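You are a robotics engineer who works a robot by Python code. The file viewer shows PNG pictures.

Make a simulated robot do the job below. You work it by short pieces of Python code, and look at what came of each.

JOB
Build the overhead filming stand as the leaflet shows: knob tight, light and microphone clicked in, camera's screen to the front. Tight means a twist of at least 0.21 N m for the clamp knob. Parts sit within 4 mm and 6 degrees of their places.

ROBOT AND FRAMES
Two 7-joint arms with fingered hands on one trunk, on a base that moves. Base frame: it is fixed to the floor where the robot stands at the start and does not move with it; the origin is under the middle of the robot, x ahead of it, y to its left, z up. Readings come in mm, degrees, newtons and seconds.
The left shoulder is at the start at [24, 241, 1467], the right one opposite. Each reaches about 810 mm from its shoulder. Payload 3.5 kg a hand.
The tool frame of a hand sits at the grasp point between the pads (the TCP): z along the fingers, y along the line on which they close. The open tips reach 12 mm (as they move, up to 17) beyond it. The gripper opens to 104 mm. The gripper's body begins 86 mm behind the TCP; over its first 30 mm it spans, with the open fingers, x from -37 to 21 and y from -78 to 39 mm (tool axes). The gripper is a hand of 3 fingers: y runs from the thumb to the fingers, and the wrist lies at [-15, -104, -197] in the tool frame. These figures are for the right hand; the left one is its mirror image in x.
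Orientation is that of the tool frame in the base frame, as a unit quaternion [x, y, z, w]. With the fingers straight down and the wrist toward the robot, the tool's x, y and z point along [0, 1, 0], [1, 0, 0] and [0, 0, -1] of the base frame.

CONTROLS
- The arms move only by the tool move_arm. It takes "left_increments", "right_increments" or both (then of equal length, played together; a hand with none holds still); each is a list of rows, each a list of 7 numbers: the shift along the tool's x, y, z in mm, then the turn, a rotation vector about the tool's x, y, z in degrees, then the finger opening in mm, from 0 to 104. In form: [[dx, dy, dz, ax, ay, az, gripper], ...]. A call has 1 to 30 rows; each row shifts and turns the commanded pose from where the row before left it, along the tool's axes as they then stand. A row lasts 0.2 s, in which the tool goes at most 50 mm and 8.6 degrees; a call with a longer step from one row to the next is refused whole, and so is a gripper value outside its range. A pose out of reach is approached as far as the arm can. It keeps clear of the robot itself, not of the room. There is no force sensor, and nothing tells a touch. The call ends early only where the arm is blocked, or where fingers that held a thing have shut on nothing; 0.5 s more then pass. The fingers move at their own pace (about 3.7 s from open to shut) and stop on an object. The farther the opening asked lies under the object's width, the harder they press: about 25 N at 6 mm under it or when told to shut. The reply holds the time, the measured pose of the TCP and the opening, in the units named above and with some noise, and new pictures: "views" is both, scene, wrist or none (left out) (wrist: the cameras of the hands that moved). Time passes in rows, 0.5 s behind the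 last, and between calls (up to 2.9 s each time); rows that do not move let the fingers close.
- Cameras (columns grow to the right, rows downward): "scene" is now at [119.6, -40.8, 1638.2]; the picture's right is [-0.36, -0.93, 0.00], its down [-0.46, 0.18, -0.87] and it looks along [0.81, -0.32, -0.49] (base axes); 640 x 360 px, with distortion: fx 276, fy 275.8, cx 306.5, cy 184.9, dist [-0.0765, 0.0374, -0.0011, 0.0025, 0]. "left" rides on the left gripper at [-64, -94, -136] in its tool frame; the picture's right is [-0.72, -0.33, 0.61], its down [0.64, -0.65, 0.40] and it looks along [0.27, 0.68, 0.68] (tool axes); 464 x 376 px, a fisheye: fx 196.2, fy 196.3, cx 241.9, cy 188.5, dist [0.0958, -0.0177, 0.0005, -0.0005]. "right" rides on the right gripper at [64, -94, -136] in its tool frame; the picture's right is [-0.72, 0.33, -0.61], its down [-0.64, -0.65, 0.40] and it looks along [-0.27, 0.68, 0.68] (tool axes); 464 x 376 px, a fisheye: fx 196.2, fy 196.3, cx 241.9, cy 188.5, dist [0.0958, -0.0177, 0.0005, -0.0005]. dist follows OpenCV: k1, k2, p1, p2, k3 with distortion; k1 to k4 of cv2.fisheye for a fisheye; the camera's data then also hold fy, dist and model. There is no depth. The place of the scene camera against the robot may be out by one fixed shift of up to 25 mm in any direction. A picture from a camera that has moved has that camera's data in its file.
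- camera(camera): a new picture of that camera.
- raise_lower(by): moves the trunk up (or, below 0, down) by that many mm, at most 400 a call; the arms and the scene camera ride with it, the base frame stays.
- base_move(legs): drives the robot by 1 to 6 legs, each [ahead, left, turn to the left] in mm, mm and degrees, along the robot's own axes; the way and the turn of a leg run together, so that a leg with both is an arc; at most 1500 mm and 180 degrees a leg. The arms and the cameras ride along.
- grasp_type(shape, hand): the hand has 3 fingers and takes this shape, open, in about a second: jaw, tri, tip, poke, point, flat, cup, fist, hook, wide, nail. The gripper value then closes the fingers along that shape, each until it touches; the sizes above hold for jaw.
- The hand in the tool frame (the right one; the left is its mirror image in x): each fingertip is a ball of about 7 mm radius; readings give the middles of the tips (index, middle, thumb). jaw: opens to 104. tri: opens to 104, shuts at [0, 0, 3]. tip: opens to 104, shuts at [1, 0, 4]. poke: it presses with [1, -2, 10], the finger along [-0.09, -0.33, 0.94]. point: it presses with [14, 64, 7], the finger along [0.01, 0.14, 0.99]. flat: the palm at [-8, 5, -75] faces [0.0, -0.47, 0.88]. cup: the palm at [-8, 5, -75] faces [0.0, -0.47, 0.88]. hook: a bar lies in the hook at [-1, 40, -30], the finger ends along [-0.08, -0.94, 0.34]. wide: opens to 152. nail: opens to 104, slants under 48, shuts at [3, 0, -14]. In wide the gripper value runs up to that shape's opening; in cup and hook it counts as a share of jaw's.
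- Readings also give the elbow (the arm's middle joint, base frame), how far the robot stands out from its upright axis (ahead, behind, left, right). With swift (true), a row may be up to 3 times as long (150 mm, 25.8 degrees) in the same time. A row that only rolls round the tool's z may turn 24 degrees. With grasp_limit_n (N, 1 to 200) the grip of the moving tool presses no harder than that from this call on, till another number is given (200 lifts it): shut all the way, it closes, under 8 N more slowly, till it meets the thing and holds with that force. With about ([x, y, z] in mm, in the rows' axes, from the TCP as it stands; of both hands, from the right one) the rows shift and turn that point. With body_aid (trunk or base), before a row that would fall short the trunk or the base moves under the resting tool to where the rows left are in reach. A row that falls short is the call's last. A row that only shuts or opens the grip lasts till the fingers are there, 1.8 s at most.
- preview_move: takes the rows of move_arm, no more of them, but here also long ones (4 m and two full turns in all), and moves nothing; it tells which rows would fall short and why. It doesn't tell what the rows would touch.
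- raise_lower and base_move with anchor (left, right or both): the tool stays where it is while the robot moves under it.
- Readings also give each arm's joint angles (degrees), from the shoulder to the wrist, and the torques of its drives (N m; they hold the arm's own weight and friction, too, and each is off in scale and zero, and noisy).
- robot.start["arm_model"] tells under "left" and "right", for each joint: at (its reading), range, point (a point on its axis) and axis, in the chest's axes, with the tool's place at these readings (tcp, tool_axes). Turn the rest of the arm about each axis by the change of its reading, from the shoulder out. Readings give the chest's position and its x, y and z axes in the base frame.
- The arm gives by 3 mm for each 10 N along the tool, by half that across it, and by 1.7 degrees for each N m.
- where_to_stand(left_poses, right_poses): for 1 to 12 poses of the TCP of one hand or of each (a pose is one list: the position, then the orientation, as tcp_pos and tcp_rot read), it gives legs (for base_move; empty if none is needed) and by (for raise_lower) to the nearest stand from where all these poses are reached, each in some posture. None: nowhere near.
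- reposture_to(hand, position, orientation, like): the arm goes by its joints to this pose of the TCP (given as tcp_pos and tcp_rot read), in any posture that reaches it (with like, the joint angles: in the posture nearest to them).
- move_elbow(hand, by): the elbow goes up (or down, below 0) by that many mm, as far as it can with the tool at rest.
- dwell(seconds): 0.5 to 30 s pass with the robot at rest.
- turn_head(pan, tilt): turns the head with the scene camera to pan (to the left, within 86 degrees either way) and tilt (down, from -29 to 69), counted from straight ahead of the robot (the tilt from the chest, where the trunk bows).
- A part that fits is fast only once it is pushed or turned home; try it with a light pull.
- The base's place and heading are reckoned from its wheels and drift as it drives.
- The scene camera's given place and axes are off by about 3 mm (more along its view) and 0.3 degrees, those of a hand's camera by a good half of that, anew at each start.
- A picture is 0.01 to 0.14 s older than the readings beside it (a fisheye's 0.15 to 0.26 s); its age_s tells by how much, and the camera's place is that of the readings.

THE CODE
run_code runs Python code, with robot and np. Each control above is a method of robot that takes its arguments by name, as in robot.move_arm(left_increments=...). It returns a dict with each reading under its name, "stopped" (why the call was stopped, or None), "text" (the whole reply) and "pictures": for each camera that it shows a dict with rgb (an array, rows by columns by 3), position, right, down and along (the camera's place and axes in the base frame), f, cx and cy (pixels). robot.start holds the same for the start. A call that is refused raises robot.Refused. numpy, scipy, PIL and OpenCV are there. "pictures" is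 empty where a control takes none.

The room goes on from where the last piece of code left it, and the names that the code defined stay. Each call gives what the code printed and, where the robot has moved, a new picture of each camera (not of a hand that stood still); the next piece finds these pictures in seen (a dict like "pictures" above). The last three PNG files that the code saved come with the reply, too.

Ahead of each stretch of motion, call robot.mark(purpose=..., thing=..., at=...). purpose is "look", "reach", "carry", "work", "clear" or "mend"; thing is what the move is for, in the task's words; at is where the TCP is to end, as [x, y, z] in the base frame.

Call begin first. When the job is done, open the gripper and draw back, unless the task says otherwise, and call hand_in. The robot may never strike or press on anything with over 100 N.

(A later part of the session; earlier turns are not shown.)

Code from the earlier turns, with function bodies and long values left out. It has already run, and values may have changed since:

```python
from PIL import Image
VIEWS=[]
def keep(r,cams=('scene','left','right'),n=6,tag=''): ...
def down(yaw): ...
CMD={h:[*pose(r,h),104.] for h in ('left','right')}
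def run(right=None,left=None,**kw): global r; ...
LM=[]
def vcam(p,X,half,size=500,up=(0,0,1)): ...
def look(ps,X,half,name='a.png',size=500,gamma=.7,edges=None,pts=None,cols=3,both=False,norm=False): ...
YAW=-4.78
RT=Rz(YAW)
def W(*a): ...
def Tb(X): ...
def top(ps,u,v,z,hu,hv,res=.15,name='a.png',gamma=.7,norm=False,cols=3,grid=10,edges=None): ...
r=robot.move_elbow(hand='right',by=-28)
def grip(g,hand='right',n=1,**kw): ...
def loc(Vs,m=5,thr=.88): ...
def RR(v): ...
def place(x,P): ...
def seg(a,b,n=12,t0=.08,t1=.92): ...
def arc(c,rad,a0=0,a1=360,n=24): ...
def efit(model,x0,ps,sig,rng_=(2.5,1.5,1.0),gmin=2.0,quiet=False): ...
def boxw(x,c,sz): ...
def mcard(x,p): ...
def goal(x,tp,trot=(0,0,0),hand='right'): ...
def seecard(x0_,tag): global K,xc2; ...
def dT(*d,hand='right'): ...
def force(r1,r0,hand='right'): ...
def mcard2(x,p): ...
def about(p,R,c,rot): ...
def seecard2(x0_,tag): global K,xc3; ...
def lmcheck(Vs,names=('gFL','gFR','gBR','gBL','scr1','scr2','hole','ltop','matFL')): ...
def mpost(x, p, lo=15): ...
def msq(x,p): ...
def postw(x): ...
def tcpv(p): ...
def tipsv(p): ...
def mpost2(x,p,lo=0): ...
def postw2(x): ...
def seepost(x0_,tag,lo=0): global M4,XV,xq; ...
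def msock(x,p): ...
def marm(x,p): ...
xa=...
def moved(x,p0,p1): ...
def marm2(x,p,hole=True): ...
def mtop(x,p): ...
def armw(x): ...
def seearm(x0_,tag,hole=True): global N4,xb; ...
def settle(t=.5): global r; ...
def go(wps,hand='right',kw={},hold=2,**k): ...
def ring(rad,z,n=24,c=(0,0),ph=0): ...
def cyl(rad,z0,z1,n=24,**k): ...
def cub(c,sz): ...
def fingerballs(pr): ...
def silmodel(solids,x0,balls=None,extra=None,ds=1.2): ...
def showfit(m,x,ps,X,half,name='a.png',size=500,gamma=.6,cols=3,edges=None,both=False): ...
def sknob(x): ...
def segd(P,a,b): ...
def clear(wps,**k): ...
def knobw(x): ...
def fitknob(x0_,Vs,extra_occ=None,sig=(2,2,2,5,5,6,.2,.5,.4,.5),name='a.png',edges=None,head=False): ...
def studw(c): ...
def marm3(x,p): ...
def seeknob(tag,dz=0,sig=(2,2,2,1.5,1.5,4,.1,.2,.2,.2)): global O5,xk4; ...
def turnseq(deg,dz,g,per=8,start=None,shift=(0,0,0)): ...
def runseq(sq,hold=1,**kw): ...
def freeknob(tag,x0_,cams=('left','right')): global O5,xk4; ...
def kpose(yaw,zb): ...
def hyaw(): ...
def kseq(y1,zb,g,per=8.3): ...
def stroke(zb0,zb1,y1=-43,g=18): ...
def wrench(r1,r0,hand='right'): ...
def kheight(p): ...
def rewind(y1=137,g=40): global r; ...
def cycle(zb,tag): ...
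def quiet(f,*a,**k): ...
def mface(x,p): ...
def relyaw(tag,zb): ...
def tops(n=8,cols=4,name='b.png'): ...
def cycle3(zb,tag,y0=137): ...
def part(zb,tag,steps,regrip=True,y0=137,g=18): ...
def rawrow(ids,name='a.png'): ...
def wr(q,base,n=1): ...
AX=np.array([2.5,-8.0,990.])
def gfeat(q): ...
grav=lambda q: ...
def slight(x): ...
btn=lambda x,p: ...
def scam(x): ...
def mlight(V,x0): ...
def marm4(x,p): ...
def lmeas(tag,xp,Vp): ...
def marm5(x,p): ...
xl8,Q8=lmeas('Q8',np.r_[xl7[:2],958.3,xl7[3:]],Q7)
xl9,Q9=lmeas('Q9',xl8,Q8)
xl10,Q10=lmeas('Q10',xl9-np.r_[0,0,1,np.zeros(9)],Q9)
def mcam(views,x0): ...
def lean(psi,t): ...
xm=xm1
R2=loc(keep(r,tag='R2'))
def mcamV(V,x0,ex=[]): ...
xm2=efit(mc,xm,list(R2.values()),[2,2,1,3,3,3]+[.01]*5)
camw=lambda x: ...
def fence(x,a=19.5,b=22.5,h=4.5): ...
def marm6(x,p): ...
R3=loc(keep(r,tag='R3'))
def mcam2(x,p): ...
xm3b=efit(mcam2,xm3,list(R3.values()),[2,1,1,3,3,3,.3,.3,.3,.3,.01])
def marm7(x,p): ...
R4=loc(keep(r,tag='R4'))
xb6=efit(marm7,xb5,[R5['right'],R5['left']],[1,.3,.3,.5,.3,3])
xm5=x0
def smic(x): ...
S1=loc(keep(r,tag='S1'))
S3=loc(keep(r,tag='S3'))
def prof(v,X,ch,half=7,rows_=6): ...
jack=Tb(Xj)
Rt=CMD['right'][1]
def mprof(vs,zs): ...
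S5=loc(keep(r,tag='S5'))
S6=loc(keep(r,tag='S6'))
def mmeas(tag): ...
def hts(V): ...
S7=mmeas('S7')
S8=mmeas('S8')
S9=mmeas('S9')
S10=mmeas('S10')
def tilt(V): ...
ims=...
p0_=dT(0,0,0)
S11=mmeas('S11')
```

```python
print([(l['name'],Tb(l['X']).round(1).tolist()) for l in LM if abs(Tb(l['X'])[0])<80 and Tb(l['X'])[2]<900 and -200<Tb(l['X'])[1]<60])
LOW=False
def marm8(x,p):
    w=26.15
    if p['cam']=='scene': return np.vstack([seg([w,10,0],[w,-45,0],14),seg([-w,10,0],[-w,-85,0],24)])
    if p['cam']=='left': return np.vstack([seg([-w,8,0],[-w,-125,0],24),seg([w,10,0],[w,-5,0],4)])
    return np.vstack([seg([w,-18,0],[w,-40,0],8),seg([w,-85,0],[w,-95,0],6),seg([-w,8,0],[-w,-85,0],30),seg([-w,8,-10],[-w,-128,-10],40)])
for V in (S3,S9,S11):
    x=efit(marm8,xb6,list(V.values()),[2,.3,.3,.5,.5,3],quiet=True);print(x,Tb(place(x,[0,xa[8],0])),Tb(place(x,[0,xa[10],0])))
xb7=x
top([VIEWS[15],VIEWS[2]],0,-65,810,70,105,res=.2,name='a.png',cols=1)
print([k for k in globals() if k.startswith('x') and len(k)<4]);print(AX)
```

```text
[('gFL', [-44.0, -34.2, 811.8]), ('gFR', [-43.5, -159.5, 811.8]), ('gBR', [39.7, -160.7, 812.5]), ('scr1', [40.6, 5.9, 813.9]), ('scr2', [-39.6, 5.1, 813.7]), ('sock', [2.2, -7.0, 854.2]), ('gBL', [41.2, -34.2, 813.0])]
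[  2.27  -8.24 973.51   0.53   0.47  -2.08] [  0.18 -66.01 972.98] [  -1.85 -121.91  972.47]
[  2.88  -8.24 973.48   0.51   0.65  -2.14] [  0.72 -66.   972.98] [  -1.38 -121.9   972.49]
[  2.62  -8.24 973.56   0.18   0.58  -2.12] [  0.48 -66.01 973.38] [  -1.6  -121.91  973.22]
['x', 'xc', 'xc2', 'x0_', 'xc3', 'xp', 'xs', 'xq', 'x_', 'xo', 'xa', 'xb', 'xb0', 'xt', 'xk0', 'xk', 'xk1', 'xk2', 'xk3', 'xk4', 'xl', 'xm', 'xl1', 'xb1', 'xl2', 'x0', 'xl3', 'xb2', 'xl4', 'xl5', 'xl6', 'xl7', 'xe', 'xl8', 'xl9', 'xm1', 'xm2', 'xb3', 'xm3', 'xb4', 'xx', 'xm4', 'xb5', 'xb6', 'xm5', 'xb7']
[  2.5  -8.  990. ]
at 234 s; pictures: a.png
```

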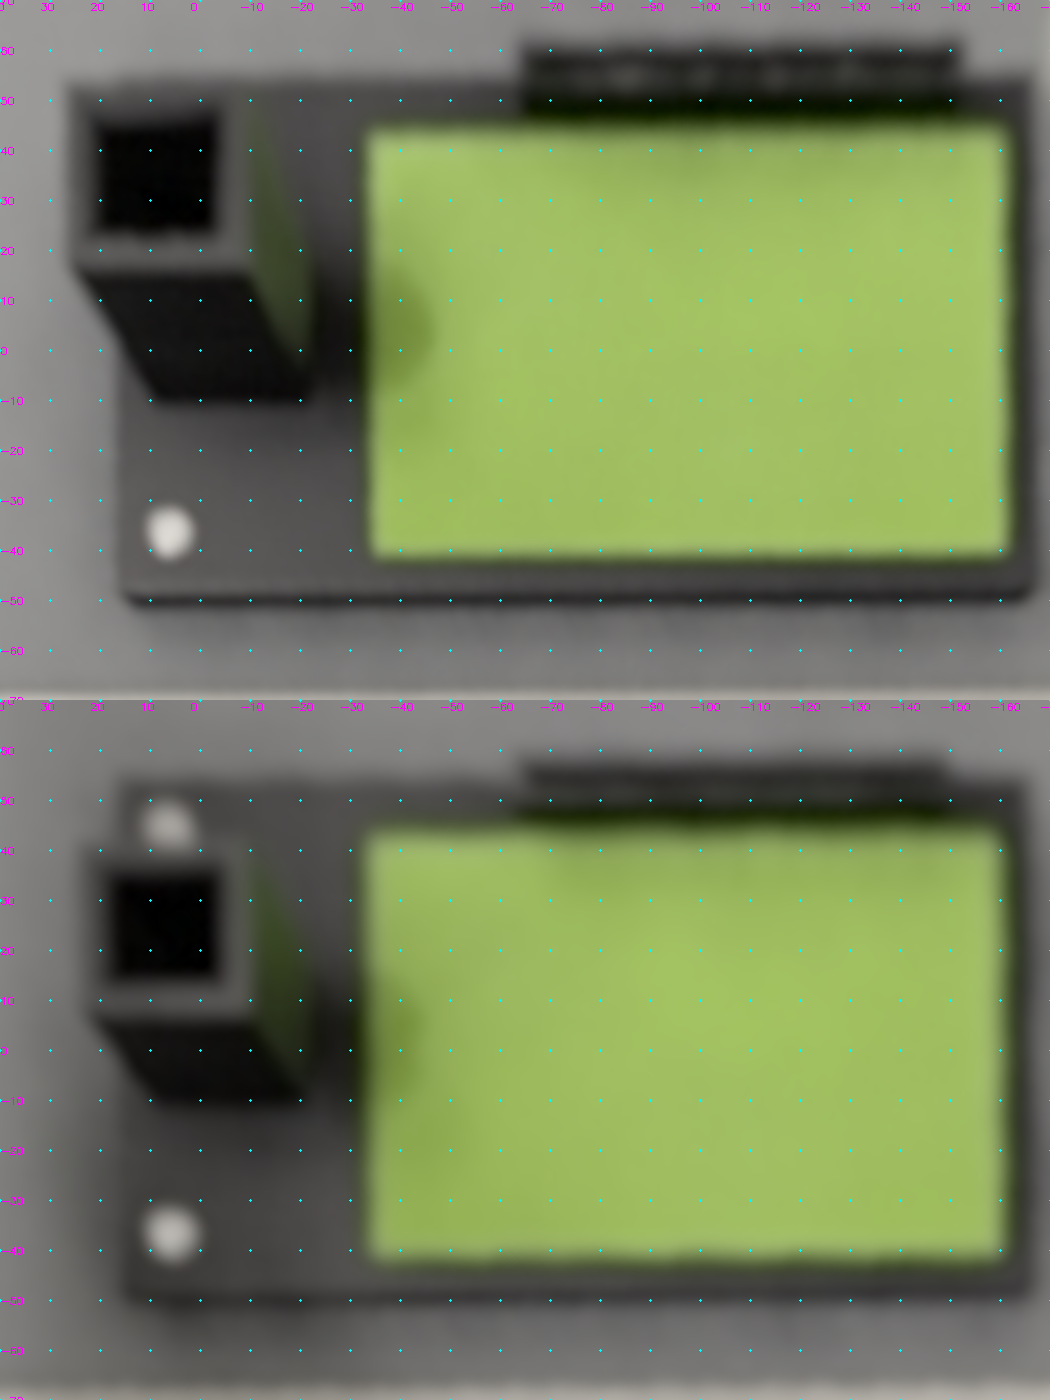

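```python
rfree=r
p0_,Rt=CMD['right'][:2]
sq=[(*about(p0_,Rt,[2.5,-8,990],[0,0,a]),4) for a in (.9,1.7)]
robot.mark(purpose='work',thing='arm with camera and microphone',at=sq[-1][0].round(1).tolist())
runseq(sq,2)
S12=mmeas('S12')
x=efit(marm8,np.r_[3.3,xb7[1:5],-1],list(S12.values()),[2,.3,.3,.5,.5,3],quiet=True);print(x,Tb(place(x,[0,xa[8],0])),Tb(place(x,[0,xa[10],0])))
look([S11['right'],S12['right'],S11['left'],S12['left']],W(0,-95,995),75,'b.png',size=700,gamma=.6,cols=2);
```

```text
t 234.5 stopped None {"right joints allow a turn about the tool's z of": [140.0, -190.0]}
right at [ 716.7 -518.9 1035.1] err [-0.66 -0.03  0.9 ] rot err [-0.2  -0.12 -0.24] open 14.7 elbow [333.8, -600.4, 1283.7]
  q [45.9, 91.2, -54.9, 122.5, 72.8, -39.6, 16.6] tau [4.36, 5.42, 5.22, 0.59, -0.12, 0.64, -0.15] tips [[5.6, 13.3, 4.3], [-10.9, 14.0, 3.1], [-1.3, -12.0, 1.6]] chest [431.9, -66.0, 1288.2]
  T [   4.37 -119.45 1035.1 ] errT [-0.65 -0.08  0.9 ]
loc scene 32 [ 0.01  0.02 -0.14 -0.01 -0.   -0.  ] 0.04
loc left 24 [ 0.45 -0.31 -0.91  0.14  0.03  0.03] 0.1
loc right 19 [ 0.44  0.48 -0.43 -0.07  0.1  -0.  ] 0.08
tip now [   8.73 -122.72  994.76] F [-0.65 -1.43 -0.2 ]
S12 mic top -35.79 head bottom -62.66 cam back edge -70.20 cam front edge -81.34  mic-cam 26.55
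[  3.19  -8.24 973.38   0.4    0.63  -1.88] [  1.29 -66.01 972.99] [  -0.55 -121.92  972.61]
at 235 s; pictures: scene, a.png, b.png
```

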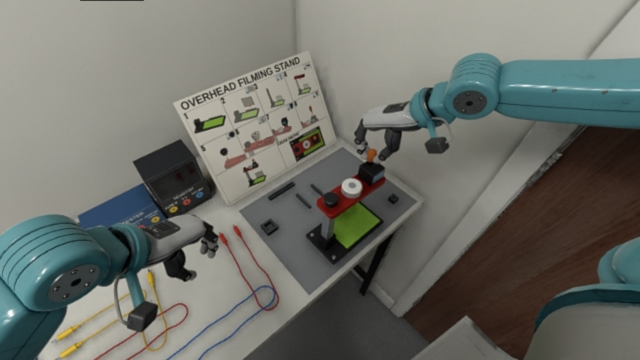

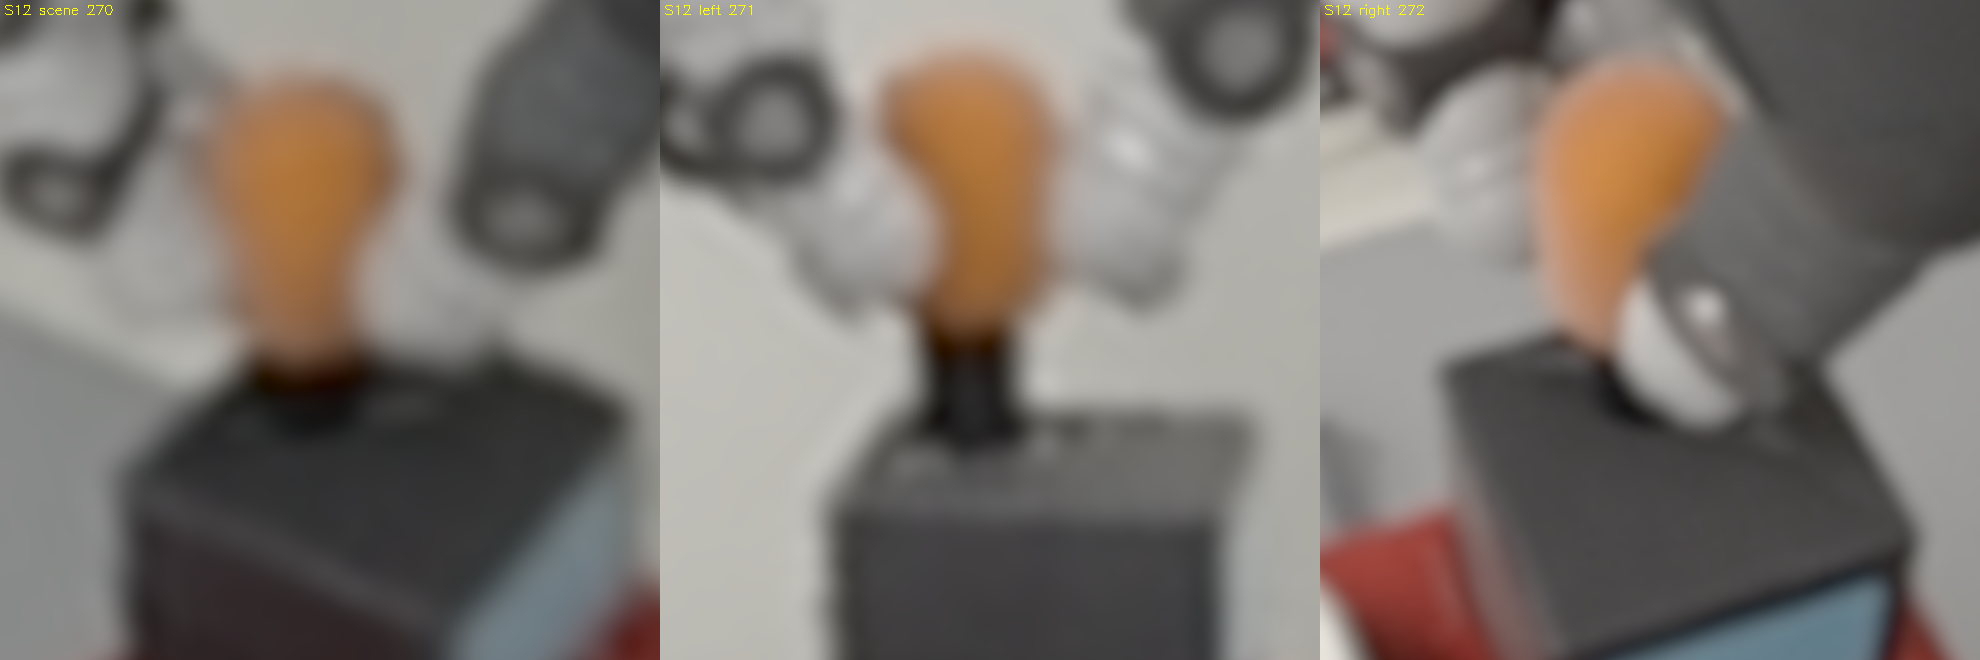

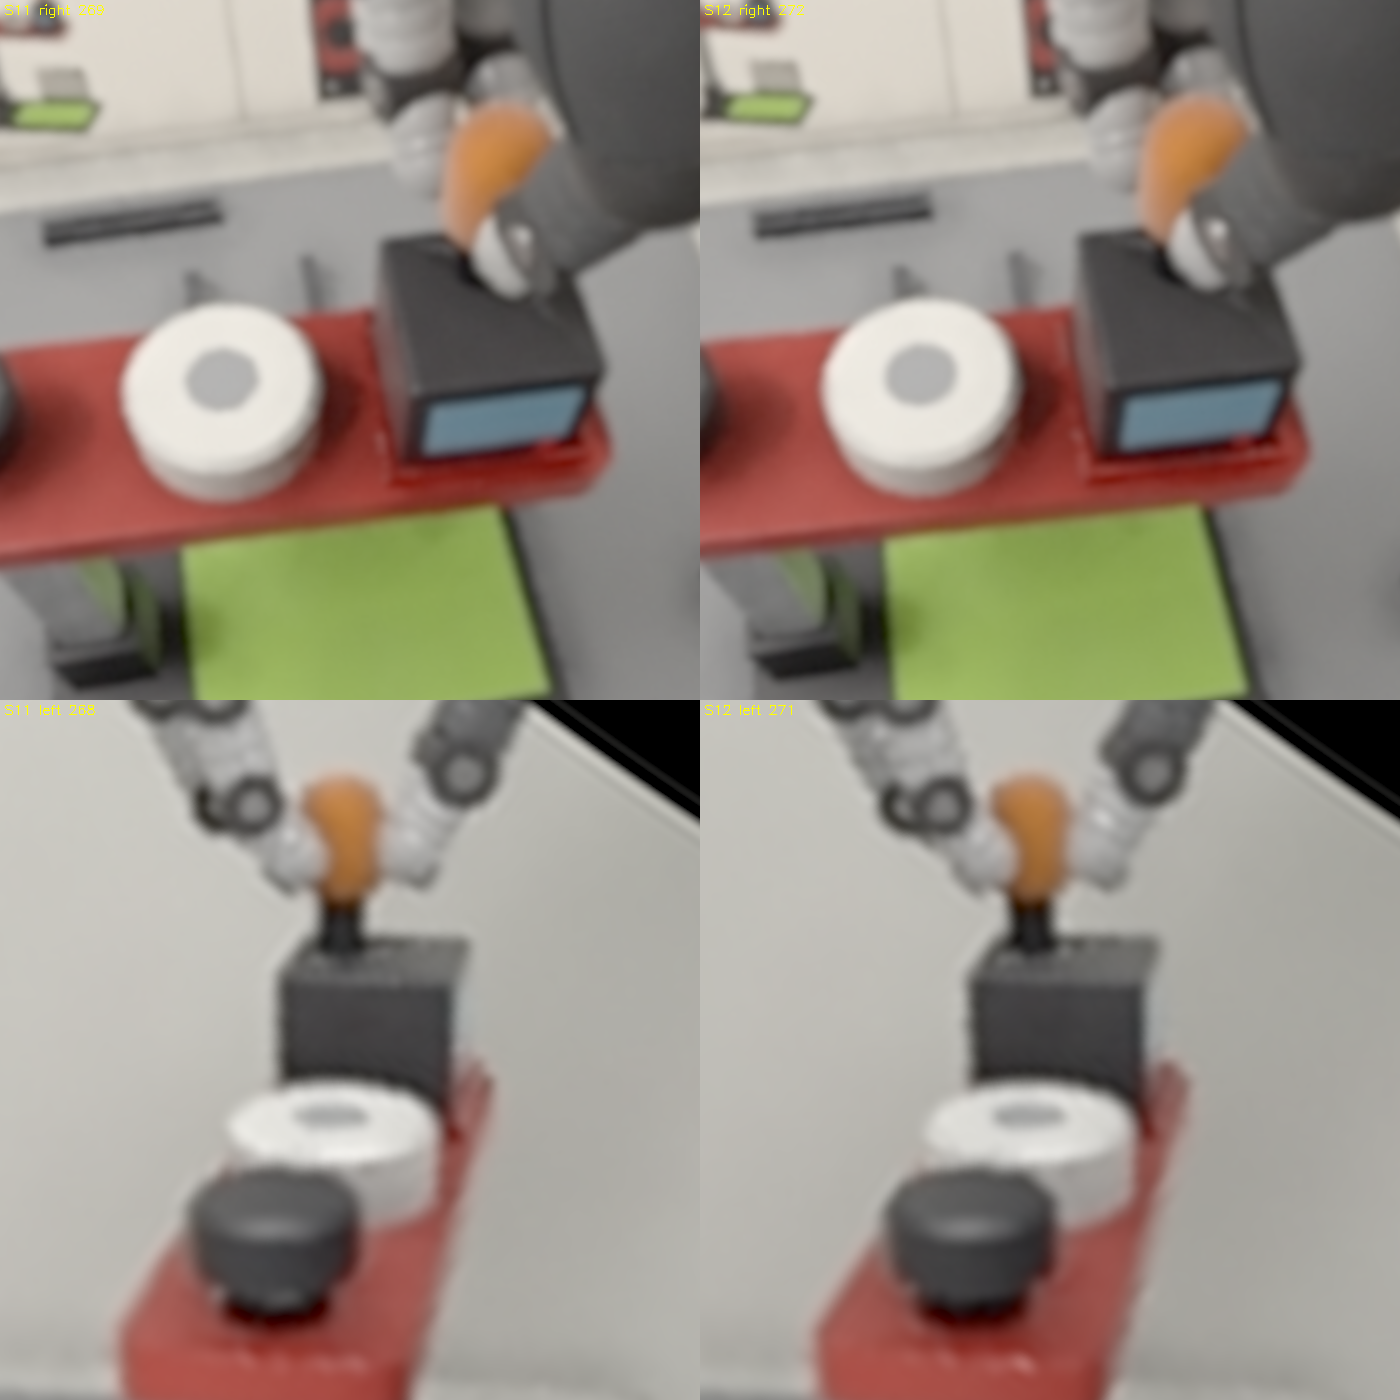

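```python
p0_,Rt=dT(0,0,.6),CMD['right'][1]
pe=W(-60,-128,1150)
robot.mark(purpose='clear',thing='microphone',at=pe.round(1).tolist())
run(right=[(p0_,Rt,56)]*4)
if r['right_opening']<33: grip(56)
go([(dT(0,0,48),None,56),(pe,down(YAW),56)],step=35,blend=18)
Z=loc(keep(r,tag='Z'))
hts(Z);tilt(Z)
x=efit(marm8,xb7,list(Z.values()),[2,.3,.3,.5,.5,3],quiet=True);print('arm',x,Tb(place(x,[0,xa[8],0])),Tb(place(x,[0,xa[10],0])))
ml=mlight(Z,xl10);xlz=efit(ml,xl10,list(Z.values()),[2,2,3,3,3,.01]+[.01]*6)
look(list(Z.values()),W(5,-70,930),150,'a.png',size=660,gamma=.7);
look(list(Z.values()),W(2,-75,1000),85,'b.png',size=660,gamma=.6);
```

```text
t 236.7 stopped None {"right joints allow a turn about the tool's z of": [140.0, -190.0]}
right at [ 717.  -518.6 1034.8] err [-0.36  0.27  0.  ] rot err [-0.2  -0.12 -0.08] open 55.7 elbow [333.8, -600.4, 1283.7]
  q [45.9, 91.3, -54.9, 122.5, 72.9, -39.5, 16.5] tau [4.88, 6.73, 5.99, 0.25, -0.24, 0.62, -0.16] tips [[6.5, 35.1, 4.1], [-10.7, 34.5, 3.5], [0.4, -35.4, 2.3]] chest [432.2, -66.1, 1288.2]
t 238.8 stopped None {"right joints allow a turn about the tool's z of": [60.0, -200.0]}
right at [ 652.4 -522.  1149.2] err [ 0.56  0.06 -0.8 ] rot err [-0.09 -0.24 -0.16] open 55.7 elbow [271.5, -577.8, 1342.8]
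  q [59.4, 107.5, -47.6, 134.1, 88.3, -54.9, 25.2] tau [2.18, 4.84, 5.45, -0.96, -0.27, 0.49, -0.16] tips [[6.5, 35.1, 4.1], [-10.7, 34.5, 3.5], [0.4, -35.4, 2.3]] chest [432.4, -66.2, 1287.7]
  T [ -59.45 -127.9  1149.2 ] cmd [ -60. -128. 1150.] errT [ 0.55  0.1  -0.8 ]
loc scene 32 [ 0.02 -0.01 -0.15 -0.01 -0.01 -0.01] 0.04
loc left 24 [ 0.53 -0.16 -1.18  0.14  0.02  0.03] 0.1
loc right 26 [ 0.26  0.37  0.1  -0.1   0.08 -0.13] 0.07
Z mic top -36.18 head bottom -62.58 cam back edge -70.52 cam front edge -81.52  mic-cam 26.64
Z left 1.35 right -2.33 top -2.51 deg stem-cam -5.47 R-G [ 0.  0.  0.  0. -0.  0.  0.  1.  1.  1.]
arm [  3.33  -8.24 973.45   0.27   1.09  -1.69] [  1.62 -66.02 973.19] [  -0.03 -121.94  972.95]
efit [  0.99 -66.69 957.62  -0.1    0.8   -0.37  21.06  15.81  32.27  15.    32.79   7.79] sd [0.28 0.28 0.14 0.54 0.6  0.01 0.01 0.01 0.01 0.01 0.01 0.01] 
    [(58, 59, 0.11), (54, 57, 0.19), (70, 81, 0.17)]
at 239 s; pictures: scene, right, a.png, b.png
```

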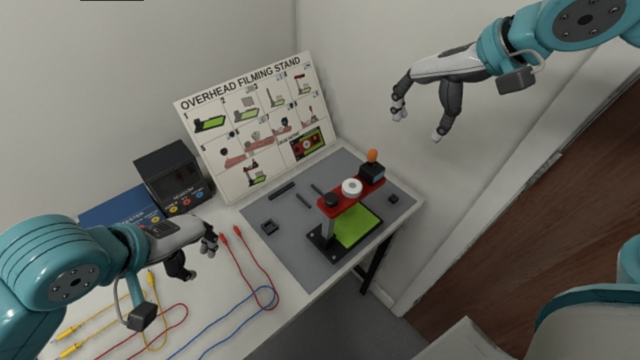

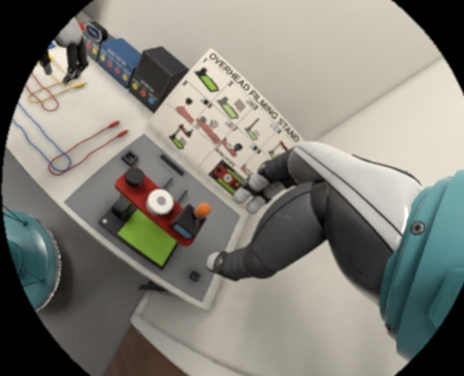

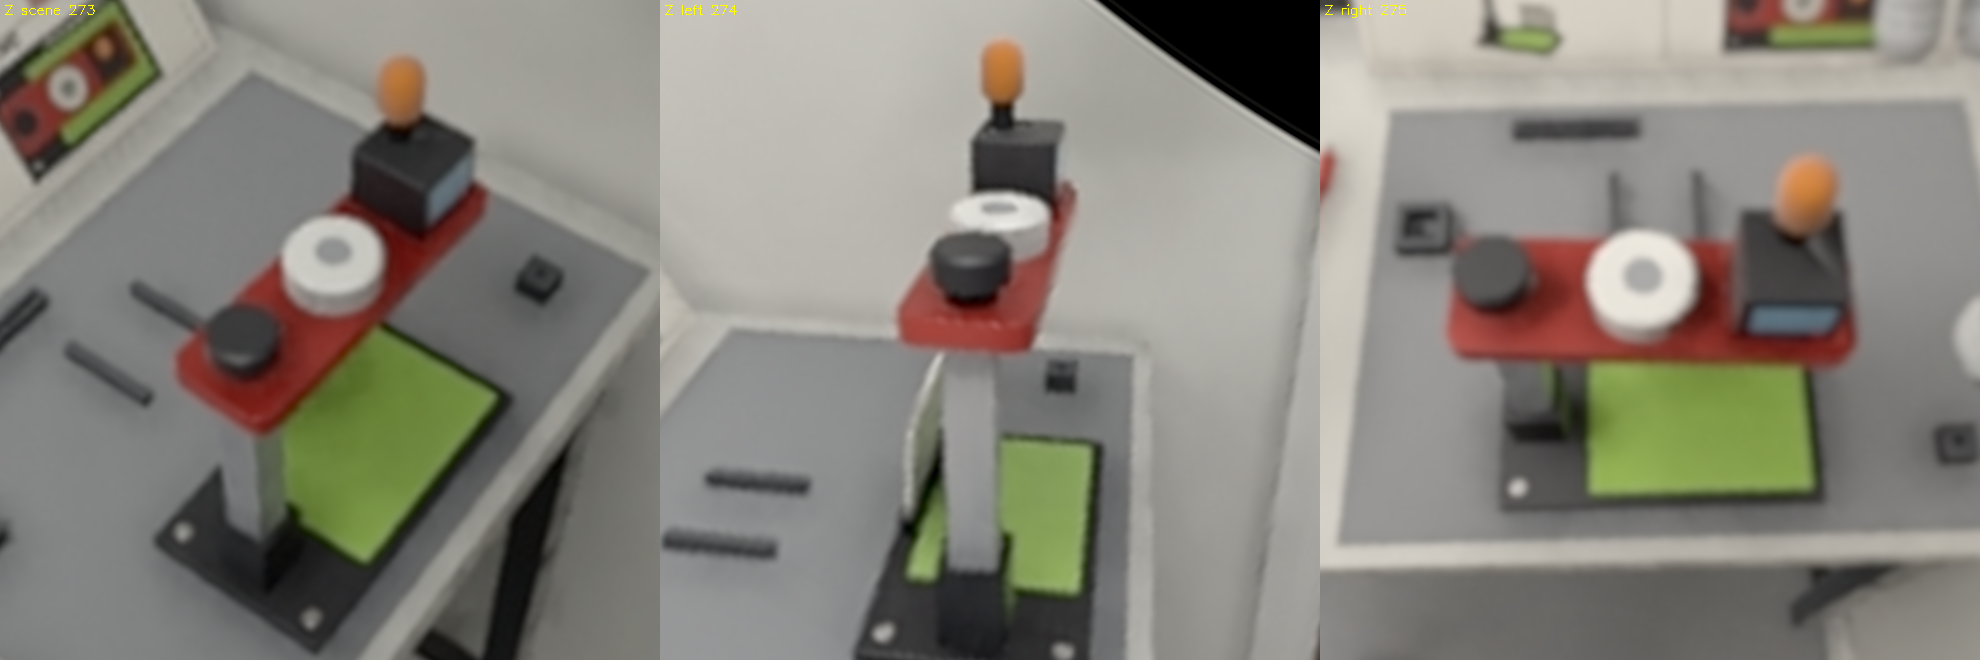

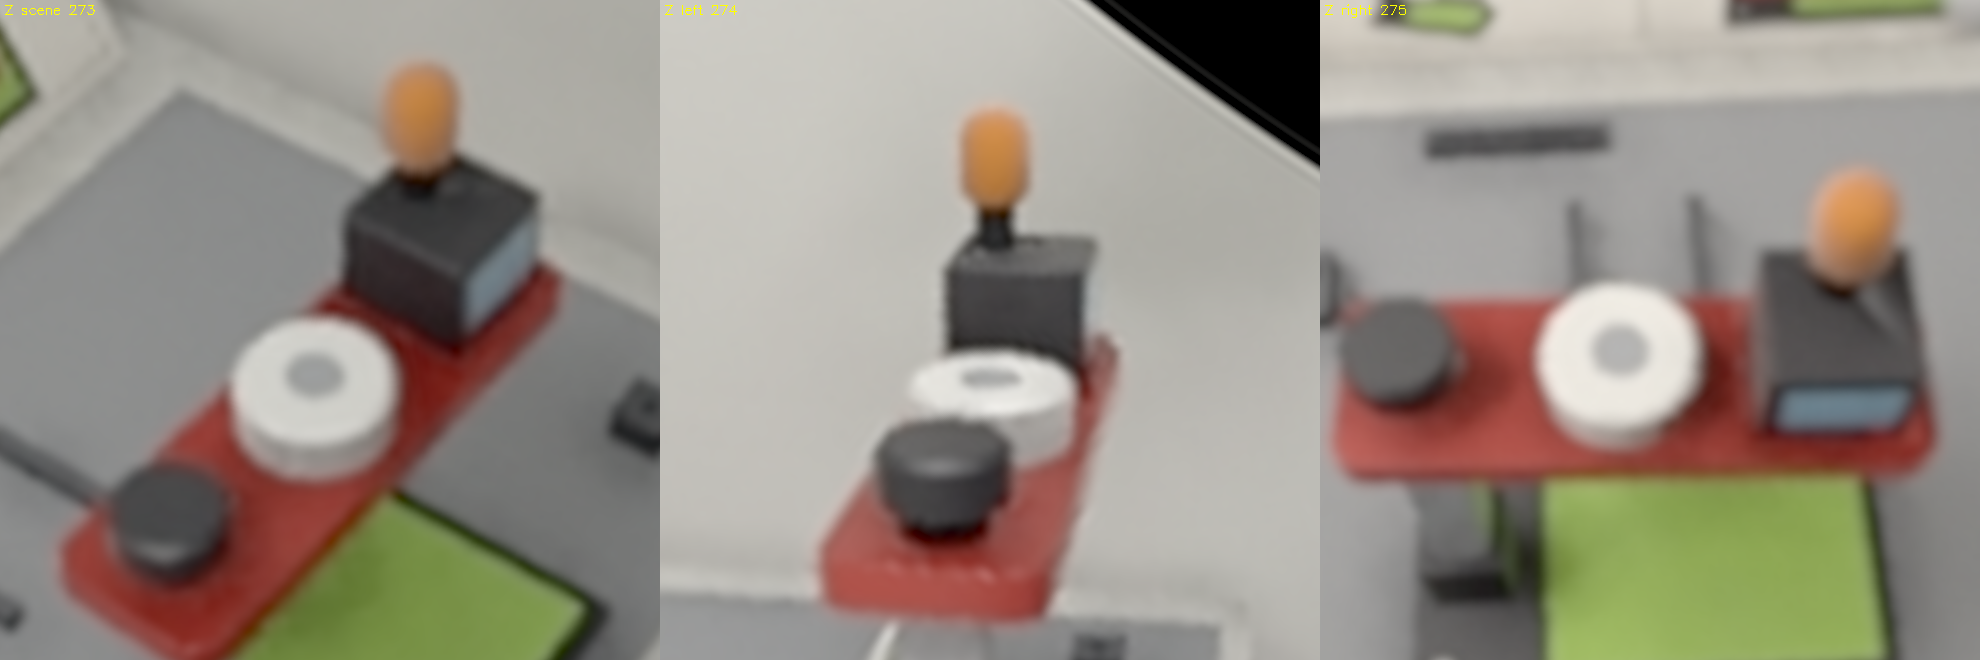

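```python
def disc(V):
    v=vcam(V['left'],W(.5,-66.5,990),40,800);a=v['rgb'].mean(2)
    w=a[370:435,310:490];w=np.clip(np.percentile(w,50)-w,0,None);ys,xs=np.mgrid[370:435,310:490]
    def e1(s_):
        m=(s_[:8].mean()+s_[-8:].mean())/2;k=np.where((s_[:-1]-m)*(s_[1:]-m)<=0)[0][0];return k+(m-s_[k])/(s_[k+1]-s_[k])
    cx=int((w*xs).sum()/w.sum());kn=470+e1(a[470:550,cx-120:cx-70].mean(1))
    print(V['left']['tag'],'disc %.2f knob edge %.2f'%(-(w*ys).sum()/w.sum()/10,-kn/10))
for V in (Q8,Q9,Q10,R2,S1,S3,S9,S11,S12,Z):disc(V)
for V in (R4,S3,S11,S12):
    ml=mlight(V,xl10);print(V['left']['tag'],efit(ml,xl10,list(V.values()),[2,2,3,3,3,.01]+[.01]*6,quiet=True)[:6])
x0=xm5.copy();x0[0]+=2.3
look(list(Z.values()),W(0,-122,1005),55,'a.png',size=660,gamma=.6,edges=camw(x0)[:-1]);
```

```text
Q8 disc -38.98 knob edge -49.48
Q9 disc -39.99 knob edge -49.38
Q10 disc -39.98 knob edge -49.66
R2 disc -39.82 knob edge -49.47
S1 disc -40.09 knob edge -49.49
S3 disc -40.07 knob edge -49.51
S9 disc -39.76 knob edge -49.14
S11 disc -40.03 knob edge -49.54
S12 disc -39.99 knob edge -49.51
Z disc -40.05 knob edge -49.42
R4 [  0.09 -66.15 957.69   0.75   0.3   -0.37]
S3 [ -0.26 -66.45 957.41   0.     0.66  -0.37]
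S11 [  0.03 -66.36 957.57   0.39   0.9   -0.37]
S12 [  0.69 -66.29 957.69   0.53   0.79  -0.37]
at 239 s; pictures: a.png
```

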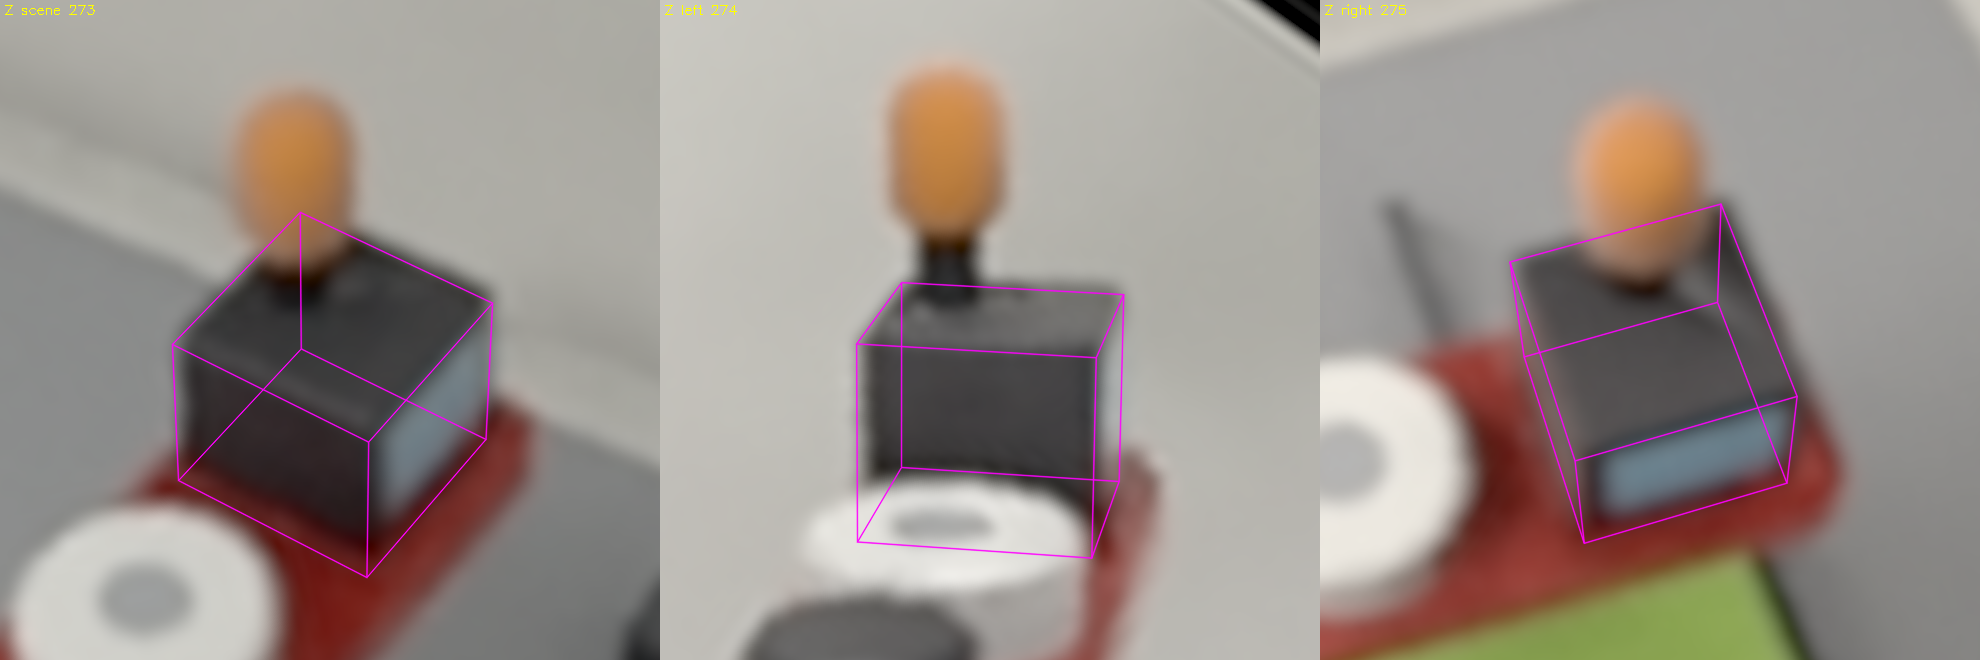

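Request:
hand_in()

```text
Handed in.
```

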